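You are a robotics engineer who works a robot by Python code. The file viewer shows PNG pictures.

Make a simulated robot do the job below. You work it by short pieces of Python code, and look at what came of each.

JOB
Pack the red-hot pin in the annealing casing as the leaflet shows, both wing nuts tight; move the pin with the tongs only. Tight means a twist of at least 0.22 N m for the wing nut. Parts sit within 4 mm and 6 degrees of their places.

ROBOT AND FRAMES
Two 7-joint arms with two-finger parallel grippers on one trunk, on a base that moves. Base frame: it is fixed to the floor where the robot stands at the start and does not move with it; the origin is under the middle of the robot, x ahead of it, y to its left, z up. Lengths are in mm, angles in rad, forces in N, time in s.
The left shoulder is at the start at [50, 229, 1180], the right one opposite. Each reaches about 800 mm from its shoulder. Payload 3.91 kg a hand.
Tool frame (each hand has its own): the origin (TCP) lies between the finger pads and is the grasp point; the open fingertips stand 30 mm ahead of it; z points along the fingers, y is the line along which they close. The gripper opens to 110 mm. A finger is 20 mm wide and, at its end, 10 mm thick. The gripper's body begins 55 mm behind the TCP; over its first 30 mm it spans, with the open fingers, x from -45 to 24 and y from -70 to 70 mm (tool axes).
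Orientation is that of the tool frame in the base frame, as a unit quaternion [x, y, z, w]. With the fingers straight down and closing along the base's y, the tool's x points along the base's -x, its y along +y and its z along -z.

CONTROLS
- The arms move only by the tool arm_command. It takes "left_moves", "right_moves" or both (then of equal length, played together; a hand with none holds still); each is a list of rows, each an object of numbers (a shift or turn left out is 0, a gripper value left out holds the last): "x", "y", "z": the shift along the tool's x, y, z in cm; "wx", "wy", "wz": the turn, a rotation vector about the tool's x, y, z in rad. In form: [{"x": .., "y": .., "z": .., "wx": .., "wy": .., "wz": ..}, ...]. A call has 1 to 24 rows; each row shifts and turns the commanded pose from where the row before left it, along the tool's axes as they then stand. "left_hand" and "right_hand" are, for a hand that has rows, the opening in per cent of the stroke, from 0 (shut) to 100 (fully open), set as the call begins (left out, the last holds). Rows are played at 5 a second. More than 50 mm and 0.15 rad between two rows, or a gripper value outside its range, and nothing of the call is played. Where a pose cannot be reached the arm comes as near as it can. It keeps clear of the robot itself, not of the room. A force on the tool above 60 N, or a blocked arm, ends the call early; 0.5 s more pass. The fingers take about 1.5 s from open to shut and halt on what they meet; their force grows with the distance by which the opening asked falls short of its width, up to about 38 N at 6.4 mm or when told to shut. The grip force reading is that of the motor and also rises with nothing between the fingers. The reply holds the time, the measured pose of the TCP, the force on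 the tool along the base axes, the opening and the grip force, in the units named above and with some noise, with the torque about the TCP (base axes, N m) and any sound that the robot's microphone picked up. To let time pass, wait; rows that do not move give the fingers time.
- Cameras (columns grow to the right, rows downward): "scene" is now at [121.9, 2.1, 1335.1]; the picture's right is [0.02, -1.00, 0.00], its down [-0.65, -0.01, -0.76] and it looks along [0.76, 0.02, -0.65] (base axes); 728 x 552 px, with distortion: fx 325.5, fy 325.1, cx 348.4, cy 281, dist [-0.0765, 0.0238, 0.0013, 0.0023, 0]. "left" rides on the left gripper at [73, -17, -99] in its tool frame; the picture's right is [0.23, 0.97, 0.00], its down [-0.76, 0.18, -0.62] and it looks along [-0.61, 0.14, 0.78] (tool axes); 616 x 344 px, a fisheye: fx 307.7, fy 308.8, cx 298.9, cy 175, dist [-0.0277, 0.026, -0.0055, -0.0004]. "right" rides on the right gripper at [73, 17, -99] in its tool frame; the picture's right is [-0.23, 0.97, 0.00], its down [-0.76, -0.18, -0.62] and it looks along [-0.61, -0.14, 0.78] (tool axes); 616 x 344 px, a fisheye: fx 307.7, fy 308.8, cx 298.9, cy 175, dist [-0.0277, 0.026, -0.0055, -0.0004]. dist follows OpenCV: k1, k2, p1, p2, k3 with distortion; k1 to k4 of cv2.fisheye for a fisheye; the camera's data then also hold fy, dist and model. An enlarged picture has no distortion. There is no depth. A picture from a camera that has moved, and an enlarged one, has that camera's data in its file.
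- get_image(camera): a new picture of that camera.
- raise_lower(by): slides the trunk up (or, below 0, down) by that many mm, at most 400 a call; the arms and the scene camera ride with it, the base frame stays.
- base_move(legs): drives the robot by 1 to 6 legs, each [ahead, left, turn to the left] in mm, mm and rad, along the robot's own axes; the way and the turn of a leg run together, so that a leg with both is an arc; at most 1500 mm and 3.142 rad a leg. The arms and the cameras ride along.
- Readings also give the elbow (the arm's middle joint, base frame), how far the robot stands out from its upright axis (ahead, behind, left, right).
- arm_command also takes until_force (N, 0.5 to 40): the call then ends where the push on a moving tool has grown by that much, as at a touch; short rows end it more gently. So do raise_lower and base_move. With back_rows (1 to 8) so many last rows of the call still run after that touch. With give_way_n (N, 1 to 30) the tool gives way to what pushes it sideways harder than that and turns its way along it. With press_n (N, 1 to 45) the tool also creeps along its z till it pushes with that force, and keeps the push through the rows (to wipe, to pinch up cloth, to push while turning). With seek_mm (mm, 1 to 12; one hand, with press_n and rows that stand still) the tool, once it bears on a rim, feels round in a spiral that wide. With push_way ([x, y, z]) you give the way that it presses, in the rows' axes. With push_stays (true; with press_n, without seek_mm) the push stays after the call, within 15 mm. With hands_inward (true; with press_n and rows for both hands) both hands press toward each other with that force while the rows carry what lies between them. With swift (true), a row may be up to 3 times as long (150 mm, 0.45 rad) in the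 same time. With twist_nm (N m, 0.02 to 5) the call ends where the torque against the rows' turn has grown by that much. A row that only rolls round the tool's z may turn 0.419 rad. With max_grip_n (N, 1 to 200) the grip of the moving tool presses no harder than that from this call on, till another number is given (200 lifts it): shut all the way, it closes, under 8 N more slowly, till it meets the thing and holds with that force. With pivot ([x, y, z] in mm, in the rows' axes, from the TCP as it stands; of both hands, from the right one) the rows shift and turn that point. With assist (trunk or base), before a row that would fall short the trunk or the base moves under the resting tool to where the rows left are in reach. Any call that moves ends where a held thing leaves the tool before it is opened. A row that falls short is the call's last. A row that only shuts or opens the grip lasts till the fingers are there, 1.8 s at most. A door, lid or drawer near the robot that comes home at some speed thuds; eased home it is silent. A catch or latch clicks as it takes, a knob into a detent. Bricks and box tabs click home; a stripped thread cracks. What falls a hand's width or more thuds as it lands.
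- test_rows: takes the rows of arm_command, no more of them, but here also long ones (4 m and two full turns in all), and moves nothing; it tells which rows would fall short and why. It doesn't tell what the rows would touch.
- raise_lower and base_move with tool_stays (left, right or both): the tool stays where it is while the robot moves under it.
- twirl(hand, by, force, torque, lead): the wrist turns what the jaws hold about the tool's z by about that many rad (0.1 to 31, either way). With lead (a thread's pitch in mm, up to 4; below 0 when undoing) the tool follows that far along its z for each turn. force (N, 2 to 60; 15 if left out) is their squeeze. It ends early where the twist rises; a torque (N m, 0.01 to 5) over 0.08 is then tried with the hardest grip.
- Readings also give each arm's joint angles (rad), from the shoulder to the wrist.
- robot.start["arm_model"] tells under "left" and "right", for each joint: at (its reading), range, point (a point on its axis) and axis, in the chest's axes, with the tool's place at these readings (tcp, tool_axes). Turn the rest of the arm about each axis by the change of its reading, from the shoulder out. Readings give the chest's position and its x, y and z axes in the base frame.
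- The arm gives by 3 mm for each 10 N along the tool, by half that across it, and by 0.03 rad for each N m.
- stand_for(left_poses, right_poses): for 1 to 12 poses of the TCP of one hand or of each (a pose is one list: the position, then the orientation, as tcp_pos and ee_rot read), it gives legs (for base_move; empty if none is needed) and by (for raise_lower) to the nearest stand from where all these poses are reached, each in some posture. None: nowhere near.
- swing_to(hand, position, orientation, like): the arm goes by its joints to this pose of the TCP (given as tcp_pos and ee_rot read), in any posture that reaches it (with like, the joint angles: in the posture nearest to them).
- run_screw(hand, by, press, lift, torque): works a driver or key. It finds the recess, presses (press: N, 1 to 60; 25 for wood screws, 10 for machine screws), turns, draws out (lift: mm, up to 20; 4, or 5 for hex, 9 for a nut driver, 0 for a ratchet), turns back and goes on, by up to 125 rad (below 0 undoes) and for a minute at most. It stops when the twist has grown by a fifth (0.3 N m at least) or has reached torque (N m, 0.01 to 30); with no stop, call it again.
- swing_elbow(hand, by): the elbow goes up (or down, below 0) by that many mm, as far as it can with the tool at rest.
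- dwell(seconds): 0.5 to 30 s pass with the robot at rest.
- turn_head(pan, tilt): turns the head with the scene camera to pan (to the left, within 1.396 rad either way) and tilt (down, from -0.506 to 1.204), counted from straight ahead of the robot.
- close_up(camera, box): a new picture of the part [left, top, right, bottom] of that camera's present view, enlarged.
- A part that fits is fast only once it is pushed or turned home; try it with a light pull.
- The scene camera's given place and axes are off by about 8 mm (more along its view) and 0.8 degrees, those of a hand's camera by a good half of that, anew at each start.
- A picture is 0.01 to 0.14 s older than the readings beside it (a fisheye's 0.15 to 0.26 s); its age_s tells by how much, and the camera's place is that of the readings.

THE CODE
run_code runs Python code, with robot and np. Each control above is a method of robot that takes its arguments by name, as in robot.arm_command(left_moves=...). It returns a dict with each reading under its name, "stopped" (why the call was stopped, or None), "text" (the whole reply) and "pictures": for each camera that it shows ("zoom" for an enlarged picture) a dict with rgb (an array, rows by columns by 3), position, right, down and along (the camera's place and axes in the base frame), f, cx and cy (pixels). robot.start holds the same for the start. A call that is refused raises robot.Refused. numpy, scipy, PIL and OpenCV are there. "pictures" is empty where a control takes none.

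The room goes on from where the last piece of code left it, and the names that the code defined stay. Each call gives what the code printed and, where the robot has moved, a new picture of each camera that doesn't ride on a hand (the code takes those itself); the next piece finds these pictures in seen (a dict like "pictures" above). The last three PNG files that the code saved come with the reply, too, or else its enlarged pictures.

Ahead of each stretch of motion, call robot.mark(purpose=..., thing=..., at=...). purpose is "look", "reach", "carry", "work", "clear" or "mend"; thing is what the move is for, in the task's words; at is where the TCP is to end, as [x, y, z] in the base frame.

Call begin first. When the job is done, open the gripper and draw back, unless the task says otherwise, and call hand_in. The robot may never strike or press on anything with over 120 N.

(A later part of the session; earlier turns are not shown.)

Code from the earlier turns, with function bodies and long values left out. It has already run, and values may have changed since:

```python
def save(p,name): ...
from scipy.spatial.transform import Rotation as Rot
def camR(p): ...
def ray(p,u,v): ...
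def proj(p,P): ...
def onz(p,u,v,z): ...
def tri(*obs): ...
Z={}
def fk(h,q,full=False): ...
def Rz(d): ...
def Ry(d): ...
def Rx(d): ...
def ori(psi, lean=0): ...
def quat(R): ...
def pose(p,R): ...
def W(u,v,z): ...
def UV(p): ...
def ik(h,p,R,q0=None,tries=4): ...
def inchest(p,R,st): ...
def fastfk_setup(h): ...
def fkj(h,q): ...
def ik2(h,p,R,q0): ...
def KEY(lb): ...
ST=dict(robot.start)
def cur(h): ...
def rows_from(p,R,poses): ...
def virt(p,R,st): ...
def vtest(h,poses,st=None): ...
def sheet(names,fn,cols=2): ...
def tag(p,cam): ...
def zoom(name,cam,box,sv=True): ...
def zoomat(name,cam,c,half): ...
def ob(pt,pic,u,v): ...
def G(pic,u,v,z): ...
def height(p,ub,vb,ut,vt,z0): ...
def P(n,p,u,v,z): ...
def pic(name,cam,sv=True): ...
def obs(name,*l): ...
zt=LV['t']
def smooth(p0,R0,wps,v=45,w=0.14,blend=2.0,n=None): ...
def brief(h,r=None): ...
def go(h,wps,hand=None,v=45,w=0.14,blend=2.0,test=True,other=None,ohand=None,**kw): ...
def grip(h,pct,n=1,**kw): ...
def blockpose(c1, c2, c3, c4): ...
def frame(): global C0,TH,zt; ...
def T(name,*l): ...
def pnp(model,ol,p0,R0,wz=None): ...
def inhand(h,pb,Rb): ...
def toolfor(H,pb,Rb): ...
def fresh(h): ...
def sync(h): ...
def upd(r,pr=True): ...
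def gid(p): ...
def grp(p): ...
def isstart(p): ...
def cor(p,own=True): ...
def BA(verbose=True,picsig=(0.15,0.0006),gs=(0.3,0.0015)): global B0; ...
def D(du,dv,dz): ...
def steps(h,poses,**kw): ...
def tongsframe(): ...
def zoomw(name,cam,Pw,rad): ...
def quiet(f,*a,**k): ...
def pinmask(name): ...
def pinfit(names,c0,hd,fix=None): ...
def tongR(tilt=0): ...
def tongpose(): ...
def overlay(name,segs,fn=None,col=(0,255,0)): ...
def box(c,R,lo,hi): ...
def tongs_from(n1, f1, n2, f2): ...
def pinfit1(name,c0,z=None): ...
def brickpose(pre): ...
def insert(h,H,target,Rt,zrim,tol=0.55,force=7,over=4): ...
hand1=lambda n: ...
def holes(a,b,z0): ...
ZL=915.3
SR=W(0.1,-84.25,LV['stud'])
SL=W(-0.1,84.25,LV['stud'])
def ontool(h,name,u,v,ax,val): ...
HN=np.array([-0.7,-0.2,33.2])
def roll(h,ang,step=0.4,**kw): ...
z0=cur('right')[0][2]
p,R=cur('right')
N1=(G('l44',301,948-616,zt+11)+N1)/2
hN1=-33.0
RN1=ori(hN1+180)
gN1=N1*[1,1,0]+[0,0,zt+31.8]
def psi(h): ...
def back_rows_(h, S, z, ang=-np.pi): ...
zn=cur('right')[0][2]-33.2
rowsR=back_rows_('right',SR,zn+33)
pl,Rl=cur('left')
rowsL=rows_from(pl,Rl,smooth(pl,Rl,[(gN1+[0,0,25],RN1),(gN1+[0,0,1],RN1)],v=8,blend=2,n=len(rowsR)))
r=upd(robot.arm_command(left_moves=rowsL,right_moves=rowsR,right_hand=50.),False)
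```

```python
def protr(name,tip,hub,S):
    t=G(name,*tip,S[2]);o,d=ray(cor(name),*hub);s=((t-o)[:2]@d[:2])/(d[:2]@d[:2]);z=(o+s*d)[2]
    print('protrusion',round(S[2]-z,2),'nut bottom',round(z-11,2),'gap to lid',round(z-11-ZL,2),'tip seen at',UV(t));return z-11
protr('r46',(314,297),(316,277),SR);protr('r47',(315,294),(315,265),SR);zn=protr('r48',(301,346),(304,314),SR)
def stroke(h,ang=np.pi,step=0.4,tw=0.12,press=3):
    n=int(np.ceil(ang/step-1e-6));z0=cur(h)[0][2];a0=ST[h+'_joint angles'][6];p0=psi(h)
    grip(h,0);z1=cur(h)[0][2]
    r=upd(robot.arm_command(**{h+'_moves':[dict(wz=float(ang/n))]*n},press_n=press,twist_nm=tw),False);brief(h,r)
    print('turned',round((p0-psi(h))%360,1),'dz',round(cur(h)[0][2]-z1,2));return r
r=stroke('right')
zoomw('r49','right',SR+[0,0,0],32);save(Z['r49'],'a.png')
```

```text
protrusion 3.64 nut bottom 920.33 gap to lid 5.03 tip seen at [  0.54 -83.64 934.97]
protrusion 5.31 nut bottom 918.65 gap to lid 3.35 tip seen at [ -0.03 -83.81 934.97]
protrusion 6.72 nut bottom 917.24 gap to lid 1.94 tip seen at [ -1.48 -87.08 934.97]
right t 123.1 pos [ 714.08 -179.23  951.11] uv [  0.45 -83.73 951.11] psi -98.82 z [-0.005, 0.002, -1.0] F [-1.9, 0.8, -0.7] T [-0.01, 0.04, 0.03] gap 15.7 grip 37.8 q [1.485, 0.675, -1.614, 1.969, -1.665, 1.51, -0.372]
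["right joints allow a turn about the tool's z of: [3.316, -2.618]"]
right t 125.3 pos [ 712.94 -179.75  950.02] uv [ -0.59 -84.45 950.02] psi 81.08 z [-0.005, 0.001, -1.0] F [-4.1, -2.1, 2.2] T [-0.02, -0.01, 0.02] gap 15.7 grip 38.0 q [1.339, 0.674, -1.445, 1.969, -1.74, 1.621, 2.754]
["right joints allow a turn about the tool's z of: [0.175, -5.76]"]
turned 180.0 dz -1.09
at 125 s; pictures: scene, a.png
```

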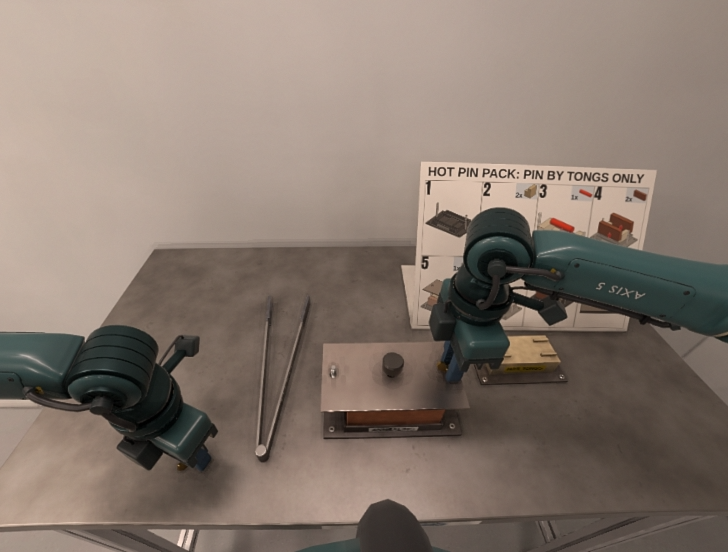

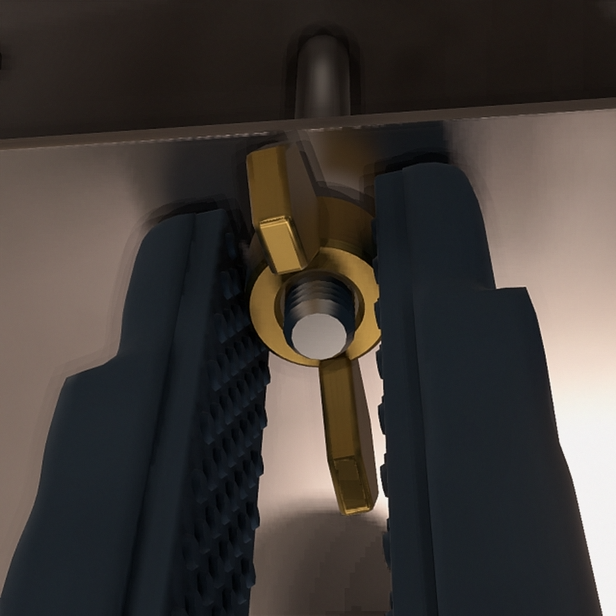

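```python
zn=protr('r49',(319,337),(318,304),SR)
c=G('l48',926-616,310,zt+11);pl,Rl=cur('left');print('nut1',UV(c),Rl.T@(c-pl),UV(N1))
N1=(c+N1)/2;d=(np.r_[N1[:2],zt+32]-pl)*0.75
rowsR=back_rows_('right',SR,zn+33)
rowsL=rows_from(pl,Rl,[(pl+d,Rl)]*len(rowsR))
r=upd(robot.arm_command(left_moves=rowsL,right_moves=rowsR,right_hand=50.),False);brief('right',r);brief('left')
zoomw('r50','right',SR+[0,0,0],32)
r=stroke('right',step=0.2,tw=0.08)
zoomw('r51','right',SR+[0,0,0],32);sheet(['r50','r51'],'a.png')
```

```text
protrusion 6.85 nut bottom 917.11 gap to lid 1.81 tip seen at [ -0.25 -82.06 934.97]
nut1 [-90.37 280.13 862.18] [ 1.19 -0.39 22.84] [-92.65 280.53 862.18]
right t 128.2 pos [ 716.11 -179.36  949.04] uv [  2.47 -83.51 949.04] psi -99.05 z [-0.0, -0.003, -1.0] F [-1.1, 0.0, -0.3] T [-0.02, 0.01, -0.01] gap 54.7 grip 0.0 q [1.443, 0.674, -1.574, 1.965, -1.695, 1.538, -0.372]
["left joints allow a turn about the tool's z of: [4.014, -1.92]", "right joints allow a turn about the tool's z of: [3.316, -2.618]"]
left t 128.2 pos [687.66 196.01 882.18] uv [-90.77 281.21 882.18] psi 147.04 z [0.003, -0.001, -1.0] F [-0.4, 0.0, -0.6] T [0.02, 0.0, 0.01] gap 30.4 grip 0.1 q [1.492, 1.141, -1.974, 2.403, -1.957, 1.283, 1.004]
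right t 129.1 pos [ 713.72 -178.51  948.64] uv [ -0.03 -83.09 948.64] psi -98.74 z [-0.006, -0.002, -1.0] F [-4.8, 1.0, 0.4] T [0.01, 0.09, -0.01] gap 15.5 grip 37.5 q [1.443, 0.672, -1.574, 1.967, -1.691, 1.539, -0.374]
["right joints allow a turn about the tool's z of: [3.316, -2.618]"]
right t 132.8 pos [ 714.34 -180.57  948.43] uv [  0.93 -85.01 948.43] psi 81.02 z [-0.005, -0.0, -1.0] F [-5.4, -2.0, 2.5] T [0.01, -0.01, 0.05] gap 15.5 grip 38.1 q [1.278, 0.667, -1.381, 1.967, -1.775, 1.665, 2.744]
["right joints allow a turn about the tool's z of: [0.175, -5.76]"]
turned 179.9 dz -0.21
a.png cell 616 616
at 133 s; pictures: scene, a.png
```

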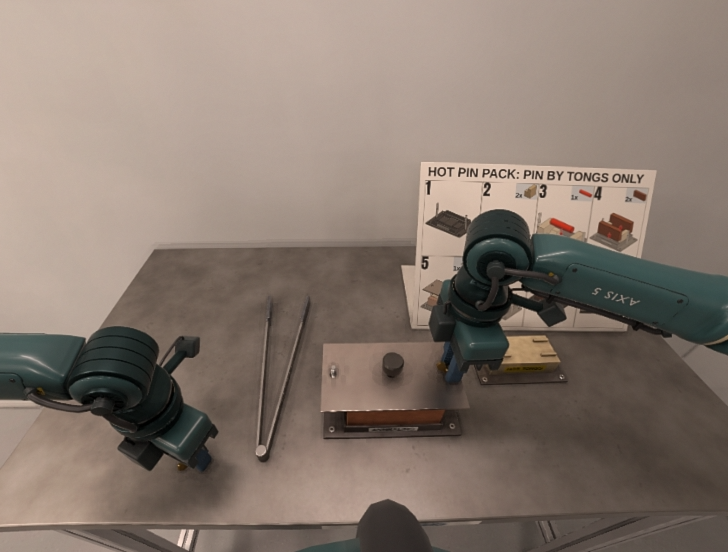

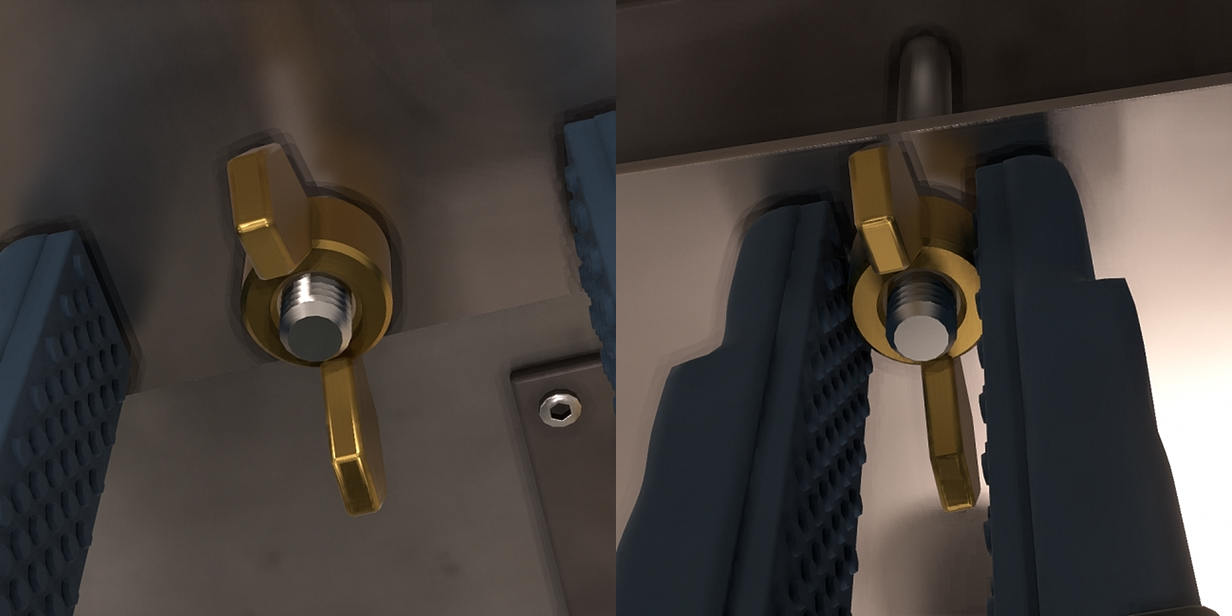

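```python
zoomw('l52','left',N1,32);zoomw('s52','scene',SR-[0,0,12],35);sheet(['l52','s52'],'a.png')
zn=protr('r51',(921-616,339),(919-616,302),SR)
```

```text
a.png cell 728 616
protrusion 7.68 nut bottom 916.28 gap to lid 0.98 tip seen at [  1.39 -82.18 934.97]
at 133 s; pictures: a.png
```

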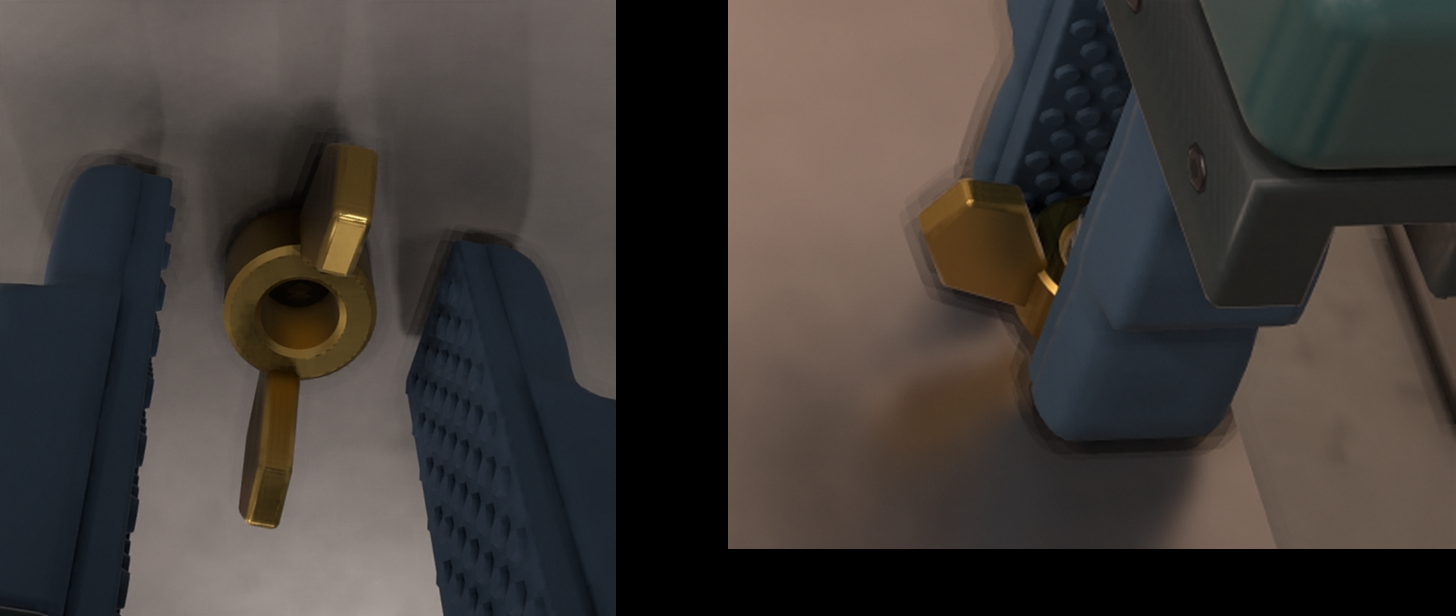

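```python
print(ontool('left','l52',300,312,2,cur('left')[0][2]-zt-11))
rowsR=back_rows_('right',SR,zn+33.3)
r=upd(robot.arm_command(left_moves=[dict(x=0.)]*len(rowsR),right_moves=rowsR,right_hand=50.,left_hand=0.),False);brief('right',r);brief('left')
zoomw('l53','left',N1,32)
r=stroke('right',step=0.14,tw=0.08)
zoomw('r53','right',SR+[0,0,0],32);sheet(['l53','r53'],'a.png')
```

```text
[ 1.53 -0.43 20.25]
right t 136.1 pos [ 715.56 -179.95  946.97] uv [  2.03 -84.19 946.97] psi -98.91 z [0.001, -0.003, -1.0] F [0.2, -0.1, 0.4] T [-0.03, 0.02, 0.01] gap 54.9 grip 0.1 q [1.396, 0.677, -1.525, 1.967, -1.723, 1.566, -0.38]
["left joints allow a turn about the tool's z of: [4.014, -1.92]", "right joints allow a turn about the tool's z of: [3.316, -2.618]"]
left t 136.1 pos [687.63 196.01 882.2 ] uv [-90.8 281.2 882.2] psi 147.03 z [0.002, -0.002, -1.0] F [-1.0, -0.3, 0.5] T [0.04, 0.03, -0.01] gap 15.7 grip 38.0 q [1.491, 1.141, -1.976, 2.403, -1.958, 1.281, 1.004]
right t 137.0 pos [ 714.09 -178.94  947.73] uv [  0.41 -83.45 947.73] psi -98.83 z [-0.005, -0.001, -1.0] F [-3.6, 0.5, -0.1] T [-0.01, 0.06, 0.0] gap 15.9 grip 38.4 q [1.395, 0.677, -1.524, 1.967, -1.719, 1.569, -0.38]
["right joints allow a turn about the tool's z of: [3.316, -2.618]"]
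right t 142.0 pos [ 713.22 -178.97  946.75] uv [ -0.45 -83.63 946.75] psi 81.36 z [-0.002, 0.004, -1.0] F [-4.6, 0.9, 2.5] T [0.01, -0.04, 0.01] gap 15.9 grip 37.8 q [1.206, 0.656, -1.304, 1.969, -1.819, 1.71, 2.726]
["right joints allow a turn about the tool's z of: [0.349, -5.76]"]
turned 179.7 dz -0.98
a.png cell 616 616
at 142 s; pictures: scene, a.png
```

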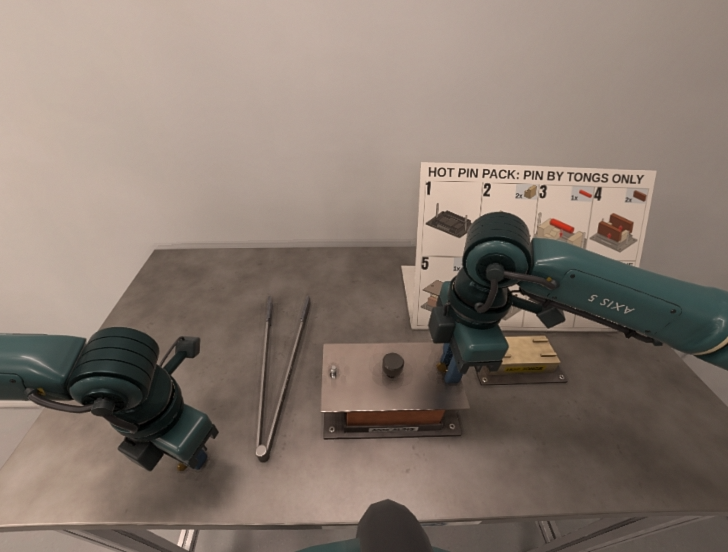

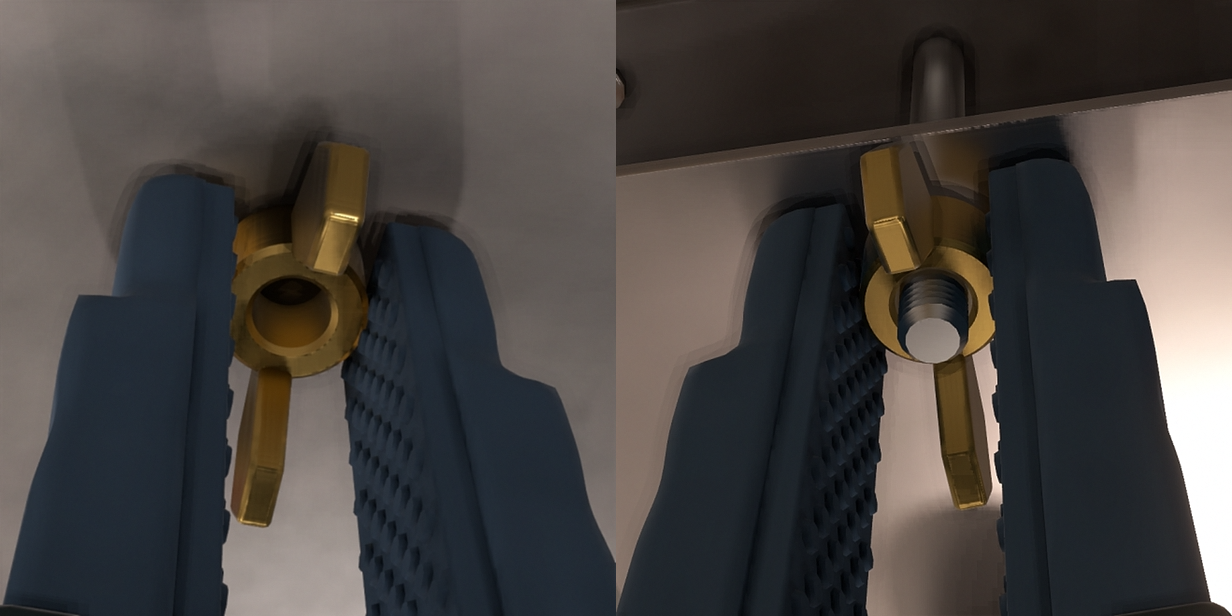

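```python
zn=protr('r53',(932-616,341),(930-616,301),SR)
PSR=psi('right')-180;print('wings at',PSR)
pl,Rl=cur('left');c=ontool('left','l53',292,311,2,pl[2]-zt-11);HN1=c+[0,0,11];print(HN1)
HN1=HN1*[1,0.5,1]
Rs1=ori(232);hLp=SL+[0,0,22]-Rs1@HN1
print(vtest('left',[(pl+[0,0,100],Rl),(hLp+[0,0,15],Rs1),(hLp-[0,0,38],Rs1),(hLp-[0,0,38],ori(232-160)),(hLp-[0,0,38],ori(232-320))]))
robot.mark(purpose='clear',thing='first wing nut',at=list(map(float,W(-5,-170,1000))))
r=grip('right',32)
pr,Rr=cur('right')
robot.mark(purpose='carry',thing='second wing nut',at=list(map(float,hLp-[0,0,36])))
wr=[(pr+[0,0,45],Rr,25),(W(-5,-175,1005),ori(PSR+360-120+0.0)),(W(-5,-175,1005),ori(PSR))]
print(psi('right'),PSR)
wr=[(pr+[0,0,45],Rr,25),(W(-5,-175,1005),ori(psi('right')+80)),(W(-5,-175,1005),ori(psi('right')+150))]
wl=[(pl+[0,0,60],Rl),(W(-70,235,1000),ori(175)),(hLp+[0,0,18],Rs1),(hLp,Rs1,12)]
r=go('left',wl,other=wr)
zoomw('l54','left',SL+[0,0,15],32);zoomw('s54','scene',SL+[0,0,15],40);zoomw('s54b','scene',SR+[0,0,-8],35);sheet(['l54','s54','s54b'],'a.png')
```

```text
protrusion 8.27 nut bottom 915.69 gap to lid 0.39 tip seen at [  0.11 -81.63 934.97]
wings at -98.64445598944114
[ 1.14 -0.72 31.07]
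every row is in reach
right t 143.2 pos [ 714.04 -179.65  947.43] uv [  0.48 -84.16 947.43] psi 81.17 z [0.0, 0.003, -1.0] F [1.1, -0.3, -0.2] T [-0.01, -0.03, 0.01] gap 34.8 grip 0.0 q [1.206, 0.656, -1.304, 1.969, -1.819, 1.71, 2.728]
["right joints allow a turn about the tool's z of: [0.349, -5.76]"]
81.17490447483672 -98.64445598944114
rows 22
left t 148.1 pos [741.04 -14.48 988.71] uv [ -1.63  83.19 988.71] psi -128.16 z [-0.002, 0.005, -1.0] F [-0.2, 0.1, -0.5] T [0.01, -0.01, 0.01] gap 15.7 grip 37.5 q [1.696, 0.407, -1.731, 1.895, -1.492, 1.433, 2.632]
["left joints allow a turn about the tool's z of: [5.585, -0.349]", "right joints allow a turn about the tool's z of: [2.967, -2.793]"]
right t 148.1 pos [ 694.07 -268.81 1002.54] uv [  -3.7  -175.43 1002.54] psi -128.89 z [0.002, -0.002, -1.0] F [-0.5, 0.3, 0.2] T [0.01, 0.0, 0.01] gap 34.8 grip 0.1 q [1.319, 0.93, -1.251, 2.035, -1.656, 1.742, -0.072]
a.png cell 728 616
at 148 s; pictures: scene, a.png
```

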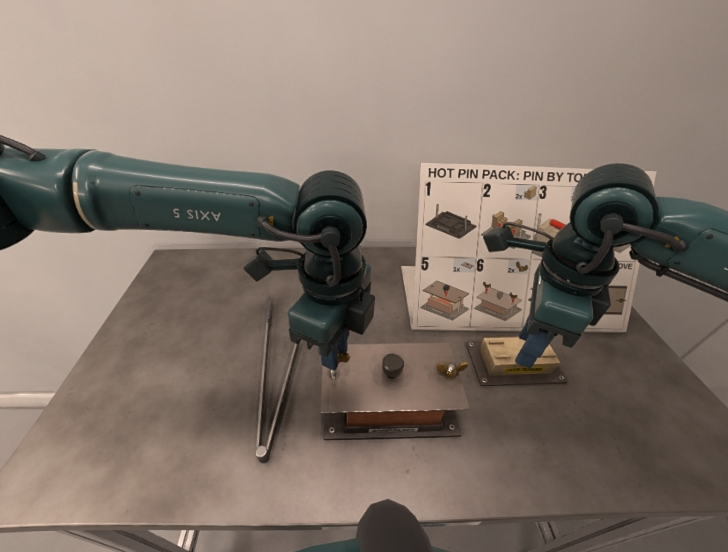

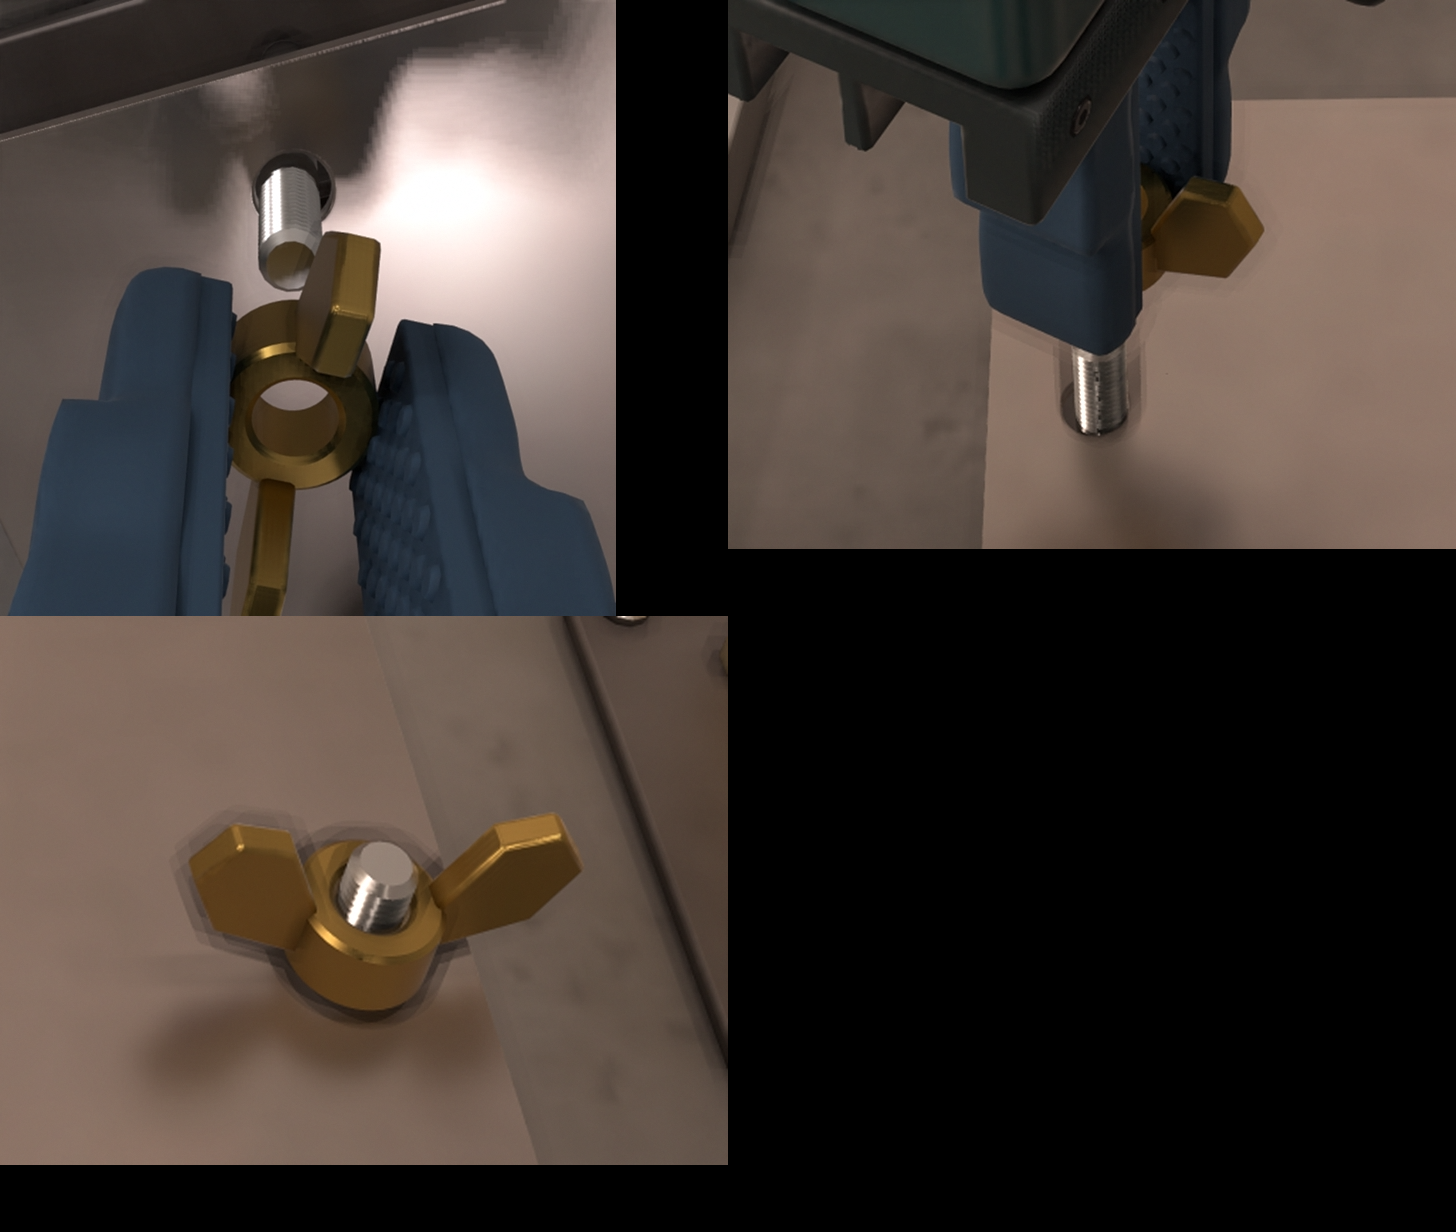

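```python
p,R=cur('left');sv=G('l54',289,263,SL[2]);c=ontool('left','l54',297,417,2,20.07);print('stud seen',UV(sv),UV(SL),'hub',c,'stud in tool',R.T@(sv-p))
HN1=np.array([c[0],c[1]*0.7,31.07]);S_=(sv*0.7+SL*0.3);Rs1=ori(232)
tL_=S_-Rs1@HN1
r=go('left',[(tL_+[0,0,4],Rs1)],v=10,blend=1)
p,R=cur('left');d=tL_-p;print(UV(p+R@HN1));d[:2]*=0.6
r=steps('left',[(p+d*[1,1,0]+[0,0,(d[2]-17)*k/8],R) for k in range(1,9)],until_force=3.5)
p,R=cur('left');print(UV(p+R@HN1))
zoomw('l55','left',SL+[0,0,0],32);save(Z['l55'],'a.png')
```

```text
stud seen [ -1.6   86.1  934.97] [ -0.1   84.25 934.97] hub [ 1.14 -0.56 20.07] stud in tool [ 2.42 -1.08 53.76]
rows 3
left t 148.9 pos [741.66 -15.49 970.08] uv [ -0.84  82.31 970.08] psi -128.07 z [0.003, -0.005, -1.0] F [-0.2, 0.4, 0.2] T [0.02, -0.01, -0.05] gap 15.7 grip 38.3 q [1.662, 0.41, -1.758, 1.902, -1.545, 1.395, 2.642]
["left joints allow a turn about the tool's z of: [5.585, -0.349]"]
[ -0.54  83.34 939.01]
left t 150.9 pos [742.87 -12.36 953.35] uv [ -0.2   85.6  953.35] psi -128.07 z [0.003, -0.005, -1.0] F [-0.3, 0.0, -0.7] T [-0.02, 0.03, -0.03] gap 15.7 grip 37.7 q [1.635, 0.41, -1.78, 1.897, -1.58, 1.374, 2.644]
STOPPED stopped in row 7 (left hand): the force on the tool changed by as much as was asked; the commanded pose now lies on the row's line, as far along as the tool got
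["left joints allow a turn about the tool's z of: [5.585, -0.349]", "stopped in row 7 (left hand): the force on the tool changed by as much as was asked; the commanded pose now lies on the row's line, as far along as the tool got"]
[  0.11  86.65 922.28]
at 151 s; pictures: scene, a.png
```

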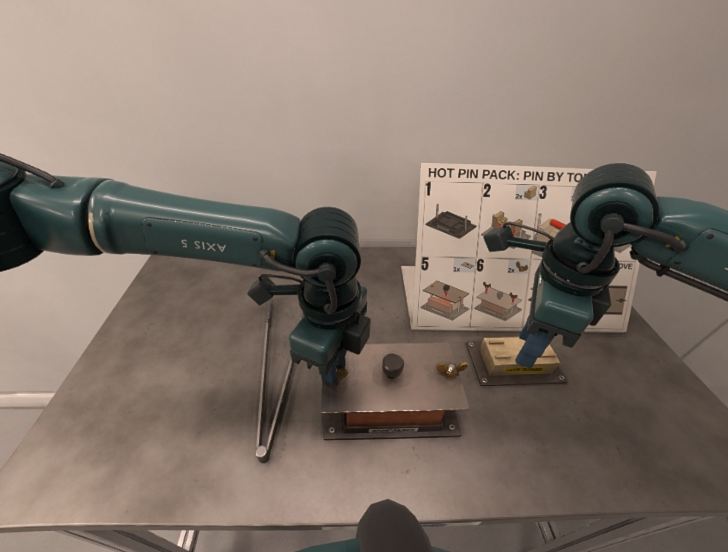

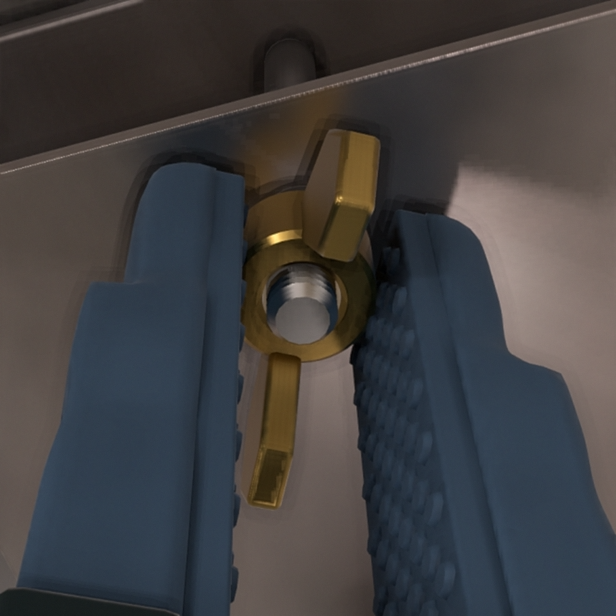

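```python
protr('l55',(302,320),(304,298),SL)
robot.mark(purpose='work',thing='second wing nut',at=list(map(float,cur('left')[0]-[0,0,5])))
t=robot.test_rows(left_moves=[dict(wz=5.4/14)]*14)['text'];print(t)
if 'every row' in t:
    z0=cur('left')[0][2];r=roll('left',5.4,press_n=4,twist_nm=0.15,pivot=[0.6,-0.3,0.]);print(cur('left')[0][2]-z0)
    zoomw('l56','left',SL+[0,0,0],32);save(Z['l56'],'a.png')
```

```text
protrusion 4.74 nut bottom 919.23 gap to lid 3.93 tip seen at [ -0.65  85.07 934.97]
every row is in reach
left t 154.4 pos [742.13 -12.86 952.55] uv [ -0.84  84.98 952.55] psi -76.96 z [0.002, -0.003, -1.0] F [1.2, 4.7, 4.6] T [0.1, 0.05, 0.03] gap 15.7 grip 38.1 q [1.599, 0.414, -1.745, 1.892, -1.599, 1.407, -2.752]
["left joints allow a turn about the tool's z of: [0.175, -5.76]"]
-0.8000000000000682
at 154 s; pictures: scene, a.png
```

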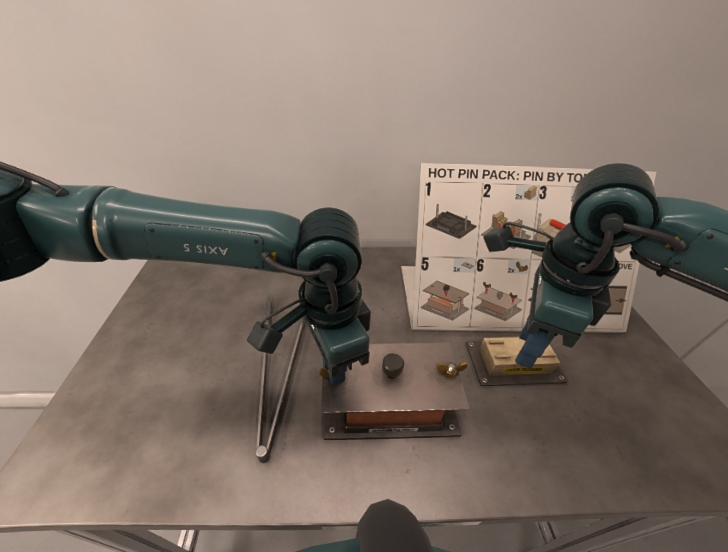

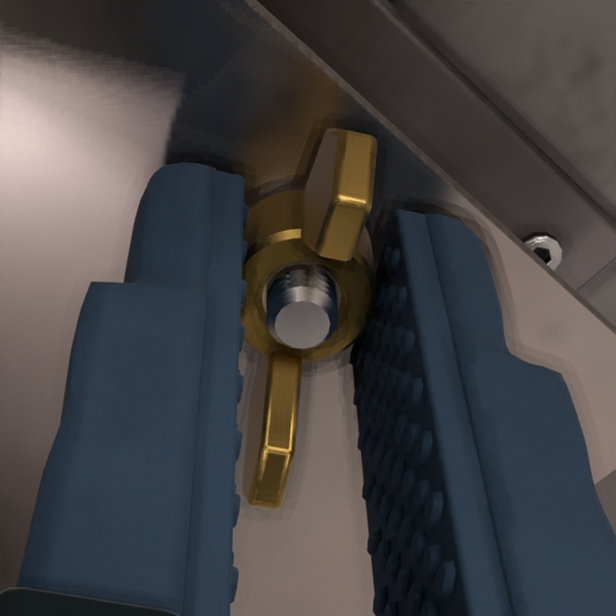

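```python
zn=protr('l56',(302,325),(304,298),SL)
SLc=W(-0.5,84.6,SL[2])
def back(h,S,z):
    r=upd(robot.arm_command(**{h+'_moves':back_rows_(h,S,z),h+'_hand':50.}),False);brief(h,r);return r
for k in range(2):
    r=back('left',SLc,zn+33.8-0.7*k)
    if r['stopped']: break
    r=stroke('left',step=0.4 if k==0 else 0.3)
    zoomw(f'l57{k}','left',SL,32)
    if r['stopped']: break
sheet([n for n in('l570','l571') if n in Z],'a.png')
```

```text
protrusion 5.81 nut bottom 918.16 gap to lid 2.86 tip seen at [ -0.7   84.11 934.97]
left t 157.7 pos [741.89 -13.65 950.34] uv [ -0.94  84.16 950.34] psi 102.91 z [0.003, -0.001, -1.0] F [0.3, 0.2, 0.2] T [0.0, 0.0, -0.01] gap 54.9 grip 0.1 q [1.555, 0.417, -1.702, 1.894, -1.63, 1.443, 0.391]
["left joints allow a turn about the tool's z of: [3.316, -2.618]"]
left t 158.7 pos [742.37 -13.58 949.83] uv [ -0.48  84.31 949.83] psi 102.81 z [0.003, -0.001, -1.0] F [1.0, 0.0, 0.3] T [-0.02, 0.0, 0.03] gap 16.1 grip 37.8 q [1.555, 0.417, -1.702, 1.892, -1.632, 1.443, 0.387]
["left joints allow a turn about the tool's z of: [3.316, -2.618]"]
left t 160.9 pos [742.56 -12.76 949.76] uv [ -0.43  85.15 949.76] psi -77.25 z [-0.003, 0.002, -1.0] F [1.2, -0.4, 2.9] T [0.01, -0.01, 0.02] gap 16.1 grip 38.4 q [1.567, 0.415, -1.719, 1.888, -1.618, 1.431, -2.759]
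["left joints allow a turn about the tool's z of: [0.175, -5.76]"]
turned 180.2 dz -0.07
left t 163.8 pos [741.76 -13.98 950.  ] uv [ -1.01  83.81 950.  ] psi 102.77 z [0.002, 0.001, -1.0] F [0.4, -0.2, 0.6] T [0.03, 0.0, -0.01] gap 54.6 grip 0.0 q [1.492, 0.421, -1.642, 1.887, -1.672, 1.497, 0.379]
["left joints allow a turn about the tool's z of: [3.316, -2.618]"]
left t 164.7 pos [742.97 -13.41 949.71] uv [  0.09  84.58 949.71] psi 102.89 z [0.001, 0.002, -1.0] F [0.0, -0.5, 0.4] T [0.02, 0.02, -0.03] gap 16.0 grip 37.2 q [1.492, 0.421, -1.641, 1.887, -1.672, 1.497, 0.382]
["left joints allow a turn about the tool's z of: [3.316, -2.618]"]
left t 167.4 pos [741.56 -12.67 949.64] uv [ -1.43  85.07 949.64] psi -77.53 z [-0.001, 0.0, -1.0] F [1.0, 1.9, 2.0] T [0.0, -0.02, 0.04] gap 16.0 grip 38.2 q [1.539, 0.419, -1.695, 1.888, -1.641, 1.449, -2.765]
["left joints allow a turn about the tool's z of: [0.175, -5.76]"]
turned 180.3 dz -0.07
a.png cell 616 616
at 167 s; pictures: scene, a.png
```

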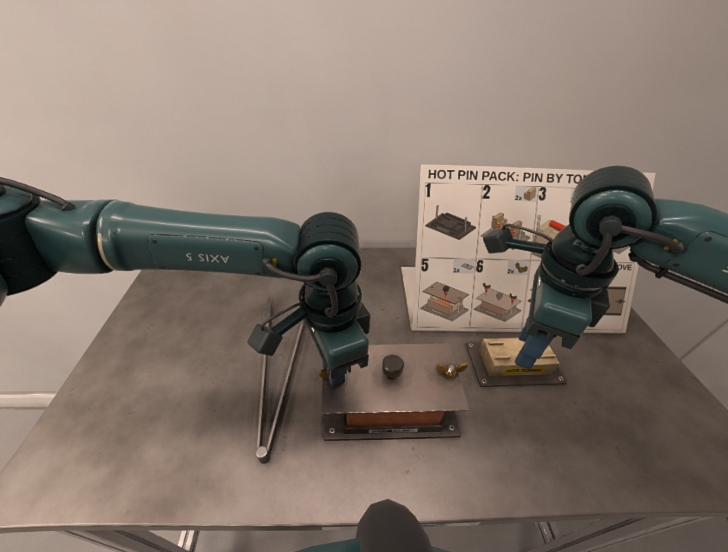

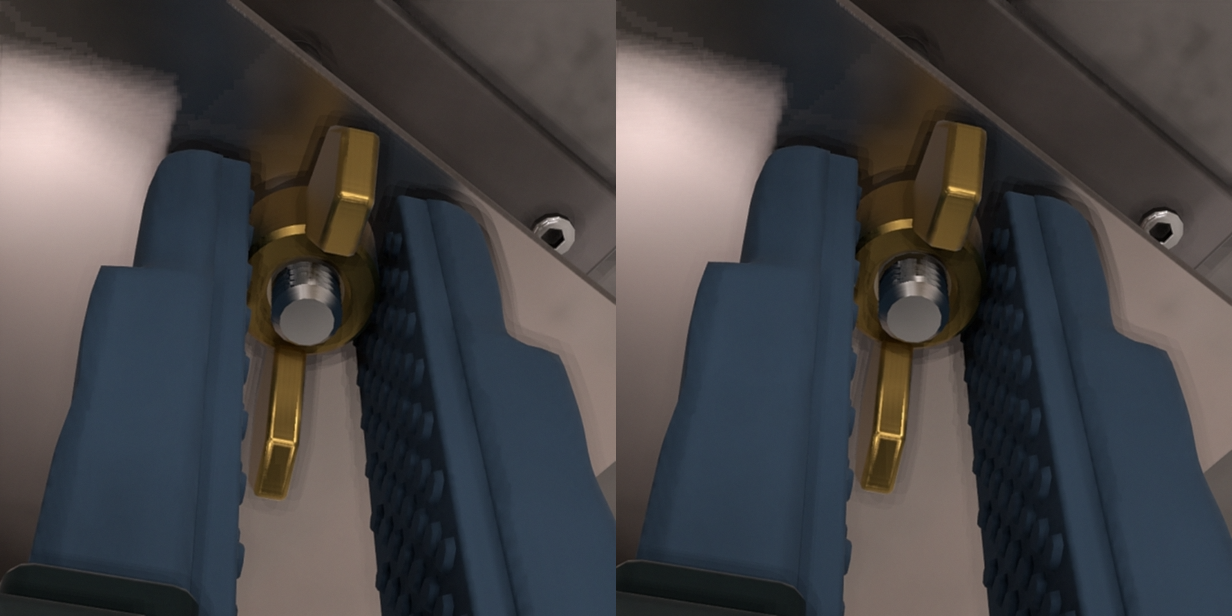

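```python
zn=protr('l571',(914-616,319),(916-616,285),SL)
names=[]
for k in range(2):
    r=back('left',SLc,950.0)
    if r['stopped']: break
    r=stroke('left',step=0.26 if k==0 else 0.18,tw=0.09)
    zoomw(f'l58{k}','left',SL,32);names.append(f'l58{k}')
    if r['stopped']: break
sheet(names,'a.png')
```

```text
protrusion 7.38 nut bottom 916.59 gap to lid 1.29 tip seen at [ -1.26  84.08 934.97]
left t 170.9 pos [743.37 -14.9  949.72] uv [  0.74  83.18 949.72] psi 102.76 z [0.006, -0.004, -1.0] F [0.5, -0.2, 0.2] T [-0.01, -0.01, 0.0] gap 54.8 grip 0.1 q [1.457, 0.422, -1.597, 1.89, -1.698, 1.532, 0.379]
["left joints allow a turn about the tool's z of: [3.316, -2.618]"]
left t 171.8 pos [743.21 -15.   949.77] uv [  0.6   83.06 949.77] psi 102.76 z [0.004, -0.004, -1.0] F [-0.9, -0.5, 0.6] T [0.02, 0.03, 0.02] gap 15.6 grip 38.0 q [1.457, 0.422, -1.597, 1.89, -1.696, 1.532, 0.377]
["left joints allow a turn about the tool's z of: [3.316, -2.618]"]
left t 174.9 pos [741.71 -12.09 950.73] uv [ -1.38  85.66 950.73] psi -77.13 z [-0.003, 0.001, -1.0] F [-3.2, 5.1, 2.2] T [0.23, 0.18, 0.05] gap 15.6 grip 38.2 q [1.522, 0.422, -1.672, 1.89, -1.649, 1.473, -2.759]
["left joints allow a turn about the tool's z of: [0.175, -5.934]"]
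turned 179.9 dz 0.96
left t 178.2 pos [742.35 -15.34 947.86] uv [ -0.19  82.57 947.86] psi 103.03 z [0.007, -0.006, -1.0] F [0.0, -0.1, -0.3] T [0.0, 0.01, 0.0] gap 54.9 grip 0.1 q [1.426, 0.422, -1.564, 1.89, -1.721, 1.559, 0.38]
["left joints allow a turn about the tool's z of: [3.316, -2.793]"]
left t 179.2 pos [742.01 -15.36 948.43] uv [ -0.52  82.5  948.43] psi 102.61 z [0.007, -0.005, -1.0] F [-0.8, -0.3, 0.0] T [-0.02, 0.0, 0.0] gap 16.1 grip 38.1 q [1.426, 0.422, -1.564, 1.89, -1.721, 1.559, 0.374]
["left joints allow a turn about the tool's z of: [3.316, -2.793]"]
left t 183.2 pos [741.74 -10.82 946.66] uv [ -1.58  86.92 946.66] psi -77.41 z [-0.002, 0.007, -1.0] F [-2.7, 8.3, 3.1] T [0.16, 0.03, 0.03] gap 16.1 grip 37.8 q [1.51, 0.422, -1.658, 1.89, -1.658, 1.487, -2.765]
["left joints allow a turn about the tool's z of: [0.175, -5.934]"]
turned 180.4 dz -1.77
a.png cell 616 616
at 183 s; pictures: scene, a.png
```

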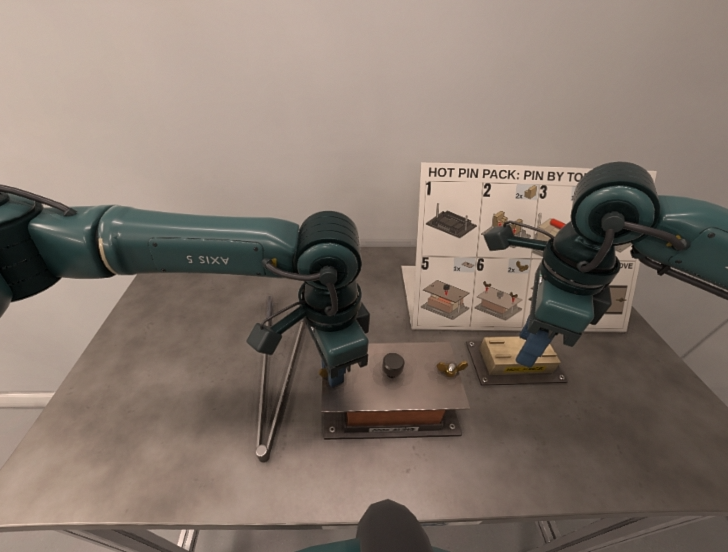

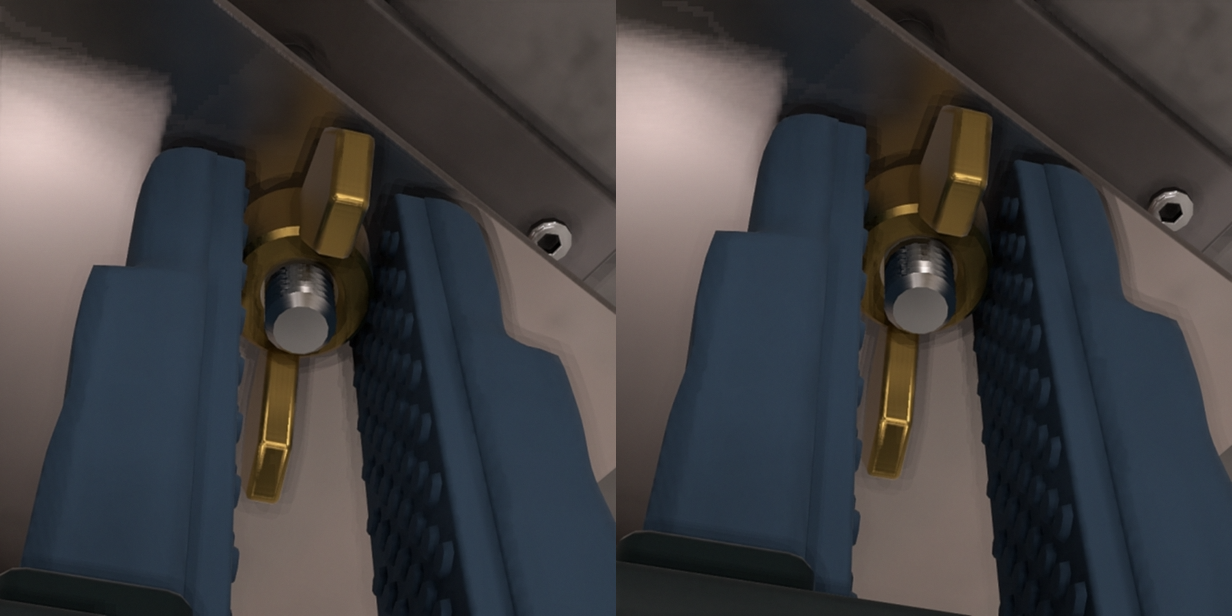

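```python
zn=protr('l581',(918-616,311),(921-616,271),SL)
r=back('left',W(-0.3,84.6,0),950.0)
p,R=cur('left');e=(W(-0.3,84.6,0)-p)*[1,1,0];print('centring error',R.T@e)
grip('left',0)
p0=psi('left')
r=upd(robot.arm_command(left_moves=[dict(wz=np.pi/24,z=0.003)]*24,twist_nm=0.08),False);brief('left',r);print('turned',(p0-psi('left'))%360)
zoomw('l59','left',SL,32);zoomw('s59','scene',W(0,0,905),120);sheet(['l59','s59'],'a.png')
```

```text
protrusion 8.43 nut bottom 915.54 gap to lid 0.24 tip seen at [ -1.31  84.85 934.97]
left t 186.1 pos [743.89 -17.26 950.49] uv [  1.66  80.95 950.49] psi 103.02 z [0.001, -0.009, -1.0] F [0.2, 0.2, -0.4] T [0.03, 0.01, 0.02] gap 54.9 grip 0.0 q [1.415, 0.417, -1.538, 1.881, -1.717, 1.58, 0.374]
["left joints allow a turn about the tool's z of: [3.316, -2.793]"]
centring error [-4.12  0.38 -0.04]
left t 187.1 pos [743.81 -17.1  949.23] uv [  1.55  81.09 949.23] psi 102.66 z [0.003, -0.007, -1.0] F [-0.1, 0.0, 0.1] T [0.0, 0.0, -0.01] gap 15.6 grip 38.0 q [1.415, 0.415, -1.539, 1.883, -1.719, 1.578, 0.368]
["left joints allow a turn about the tool's z of: [3.316, -2.793]"]
left t 195.4 pos [741.92 -11.09 949.2 ] uv [ -1.35  86.68 949.2 ] psi -77.51 z [-0.001, 0.013, -1.0] F [-5.1, 12.4, 2.5] T [0.38, 0.07, 0.04] gap 15.7 grip 37.7 q [1.499, 0.419, -1.655, 1.885, -1.665, 1.497, -2.765]
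["left joints allow a turn about the tool's z of: [0.175, -5.934]"]
turned 180.16996506781715
a.png cell 728 616
at 195 s; pictures: scene, a.png
```

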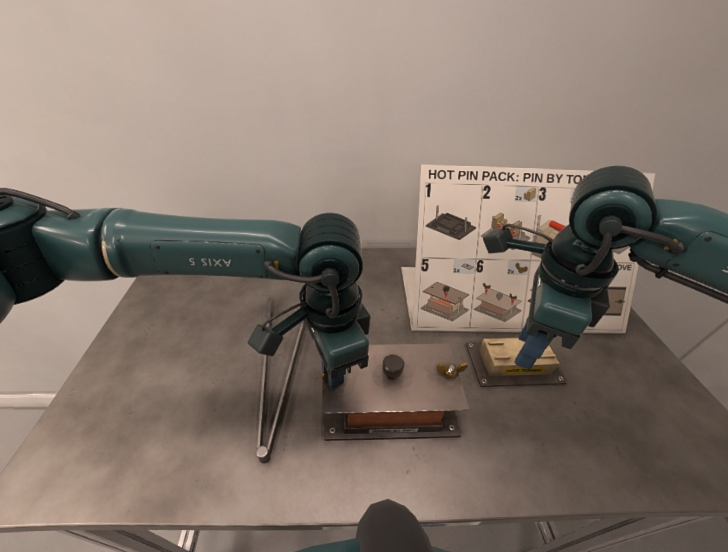

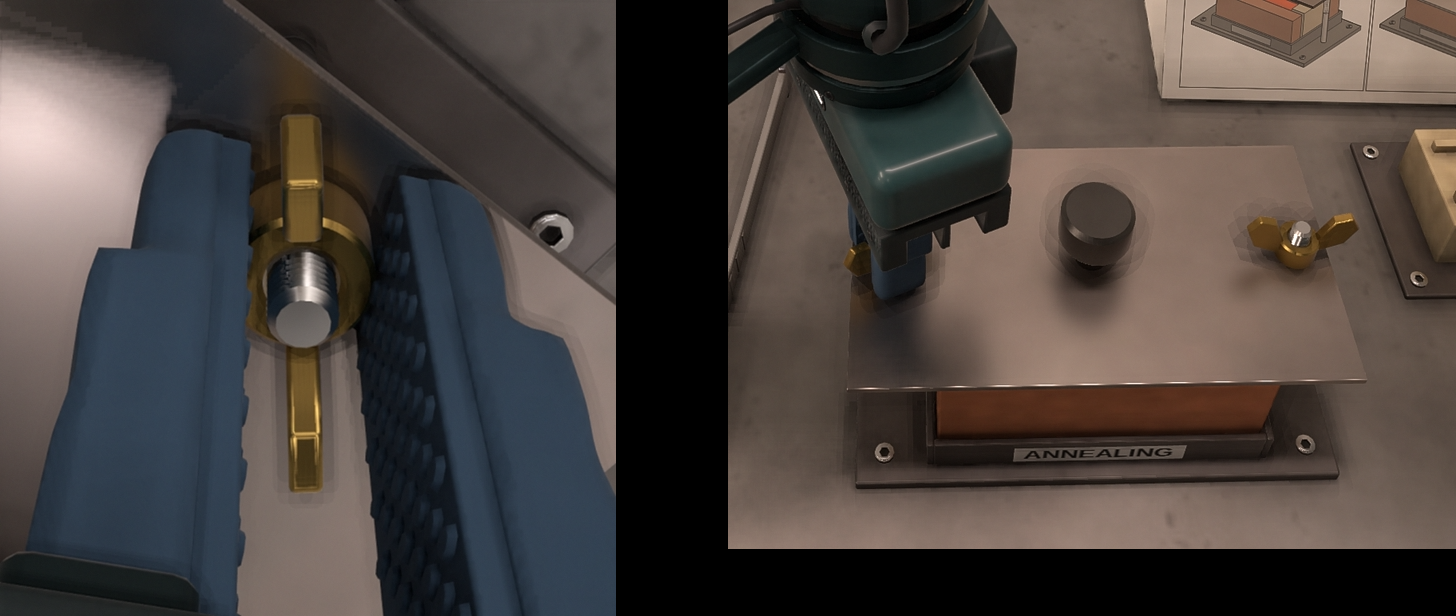

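```python
zn=protr('l59',(303,324),(307,281),SL)
a=G('l59',303,186,zn+24.5);b=G('l59',305,490,zn+24.5);wing=np.degrees(np.arctan2(*(b-a)[[1,0]]));print('wings',wing,psi('left'),np.linalg.norm(a-b))
def regrip(h,S,z,ang):
    grip(h,50)
    rows=back_rows_(h,S,z,-ang)[1:]
    p,R=cur(h);dl=R.T@(np.r_[S[:2],z]-p)*0.09
    rows[0].update(x=float(dl[0]),y=float(dl[1]),z=float(dl[2]))
    r=upd(robot.arm_command(**{h+'_moves':rows}),False);brief(h,r)
    p,R=cur(h);e=R.T@(np.r_[S[:2],z]-p);print('centring error',e)
    e=e*0.06 if np.linalg.norm(e)>0.9 else e*0
    r=upd(robot.arm_command(**{h+'_moves':[dict(x=float(e[0]),y=float(e[1]),z=float(e[2])),dict(x=0.),dict(x=0.),dict(x=0.)],h+'_hand':0.}),False);brief(h,r)
    return r
ang=np.radians((wing+180-psi('left'))%360);print(ang)
r=regrip('left',W(-0.4,84.6,0),949.5,ang)
zoomw('l60','left',SL,32);save(Z['l60'],'a.png')
```

```text
protrusion 9.25 nut bottom 914.71 gap to lid -0.59 tip seen at [ -0.34  83.97 934.97]
wings -63.54411669779218 -77.50616419557619 38.23400313074635
3.3852763527459597
left t 196.9 pos [742.29 -11.57 949.28] uv [ -0.9   86.28 949.28] psi -77.79 z [-0.002, 0.016, -1.0] F [-0.3, -0.2, 0.0] T [-0.01, -0.01, -0.02] gap 55.9 grip 0.1 q [1.501, 0.419, -1.655, 1.887, -1.663, 1.499, -2.77]
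["left joints allow a turn about the tool's z of: [0.175, -5.934]"]
left t 199.3 pos [745.26 -18.91 948.92] uv [  3.3   79.56 948.92] psi 116.7 z [0.009, -0.019, -1.0] F [0.6, 0.5, 0.4] T [-0.01, 0.01, 0.03] gap 55.9 grip 0.1 q [1.374, 0.419, -1.506, 1.881, -1.756, 1.593, 0.606]
["left joints allow a turn about the tool's z of: [3.491, -2.443]"]
centring error [-6.23 -0.05 -0.71]
left t 200.2 pos [743.8  -15.51 949.66] uv [  1.27  82.66 949.66] psi 116.78 z [0.01, -0.017, -1.0] F [2.6, 0.5, 0.3] T [-0.03, 0.05, 0.03] gap 15.7 grip 37.4 q [1.374, 0.426, -1.506, 1.894, -1.756, 1.595, 0.611]
["left joints allow a turn about the tool's z of: [3.491, -2.443]"]
at 200 s; pictures: scene, a.png
```

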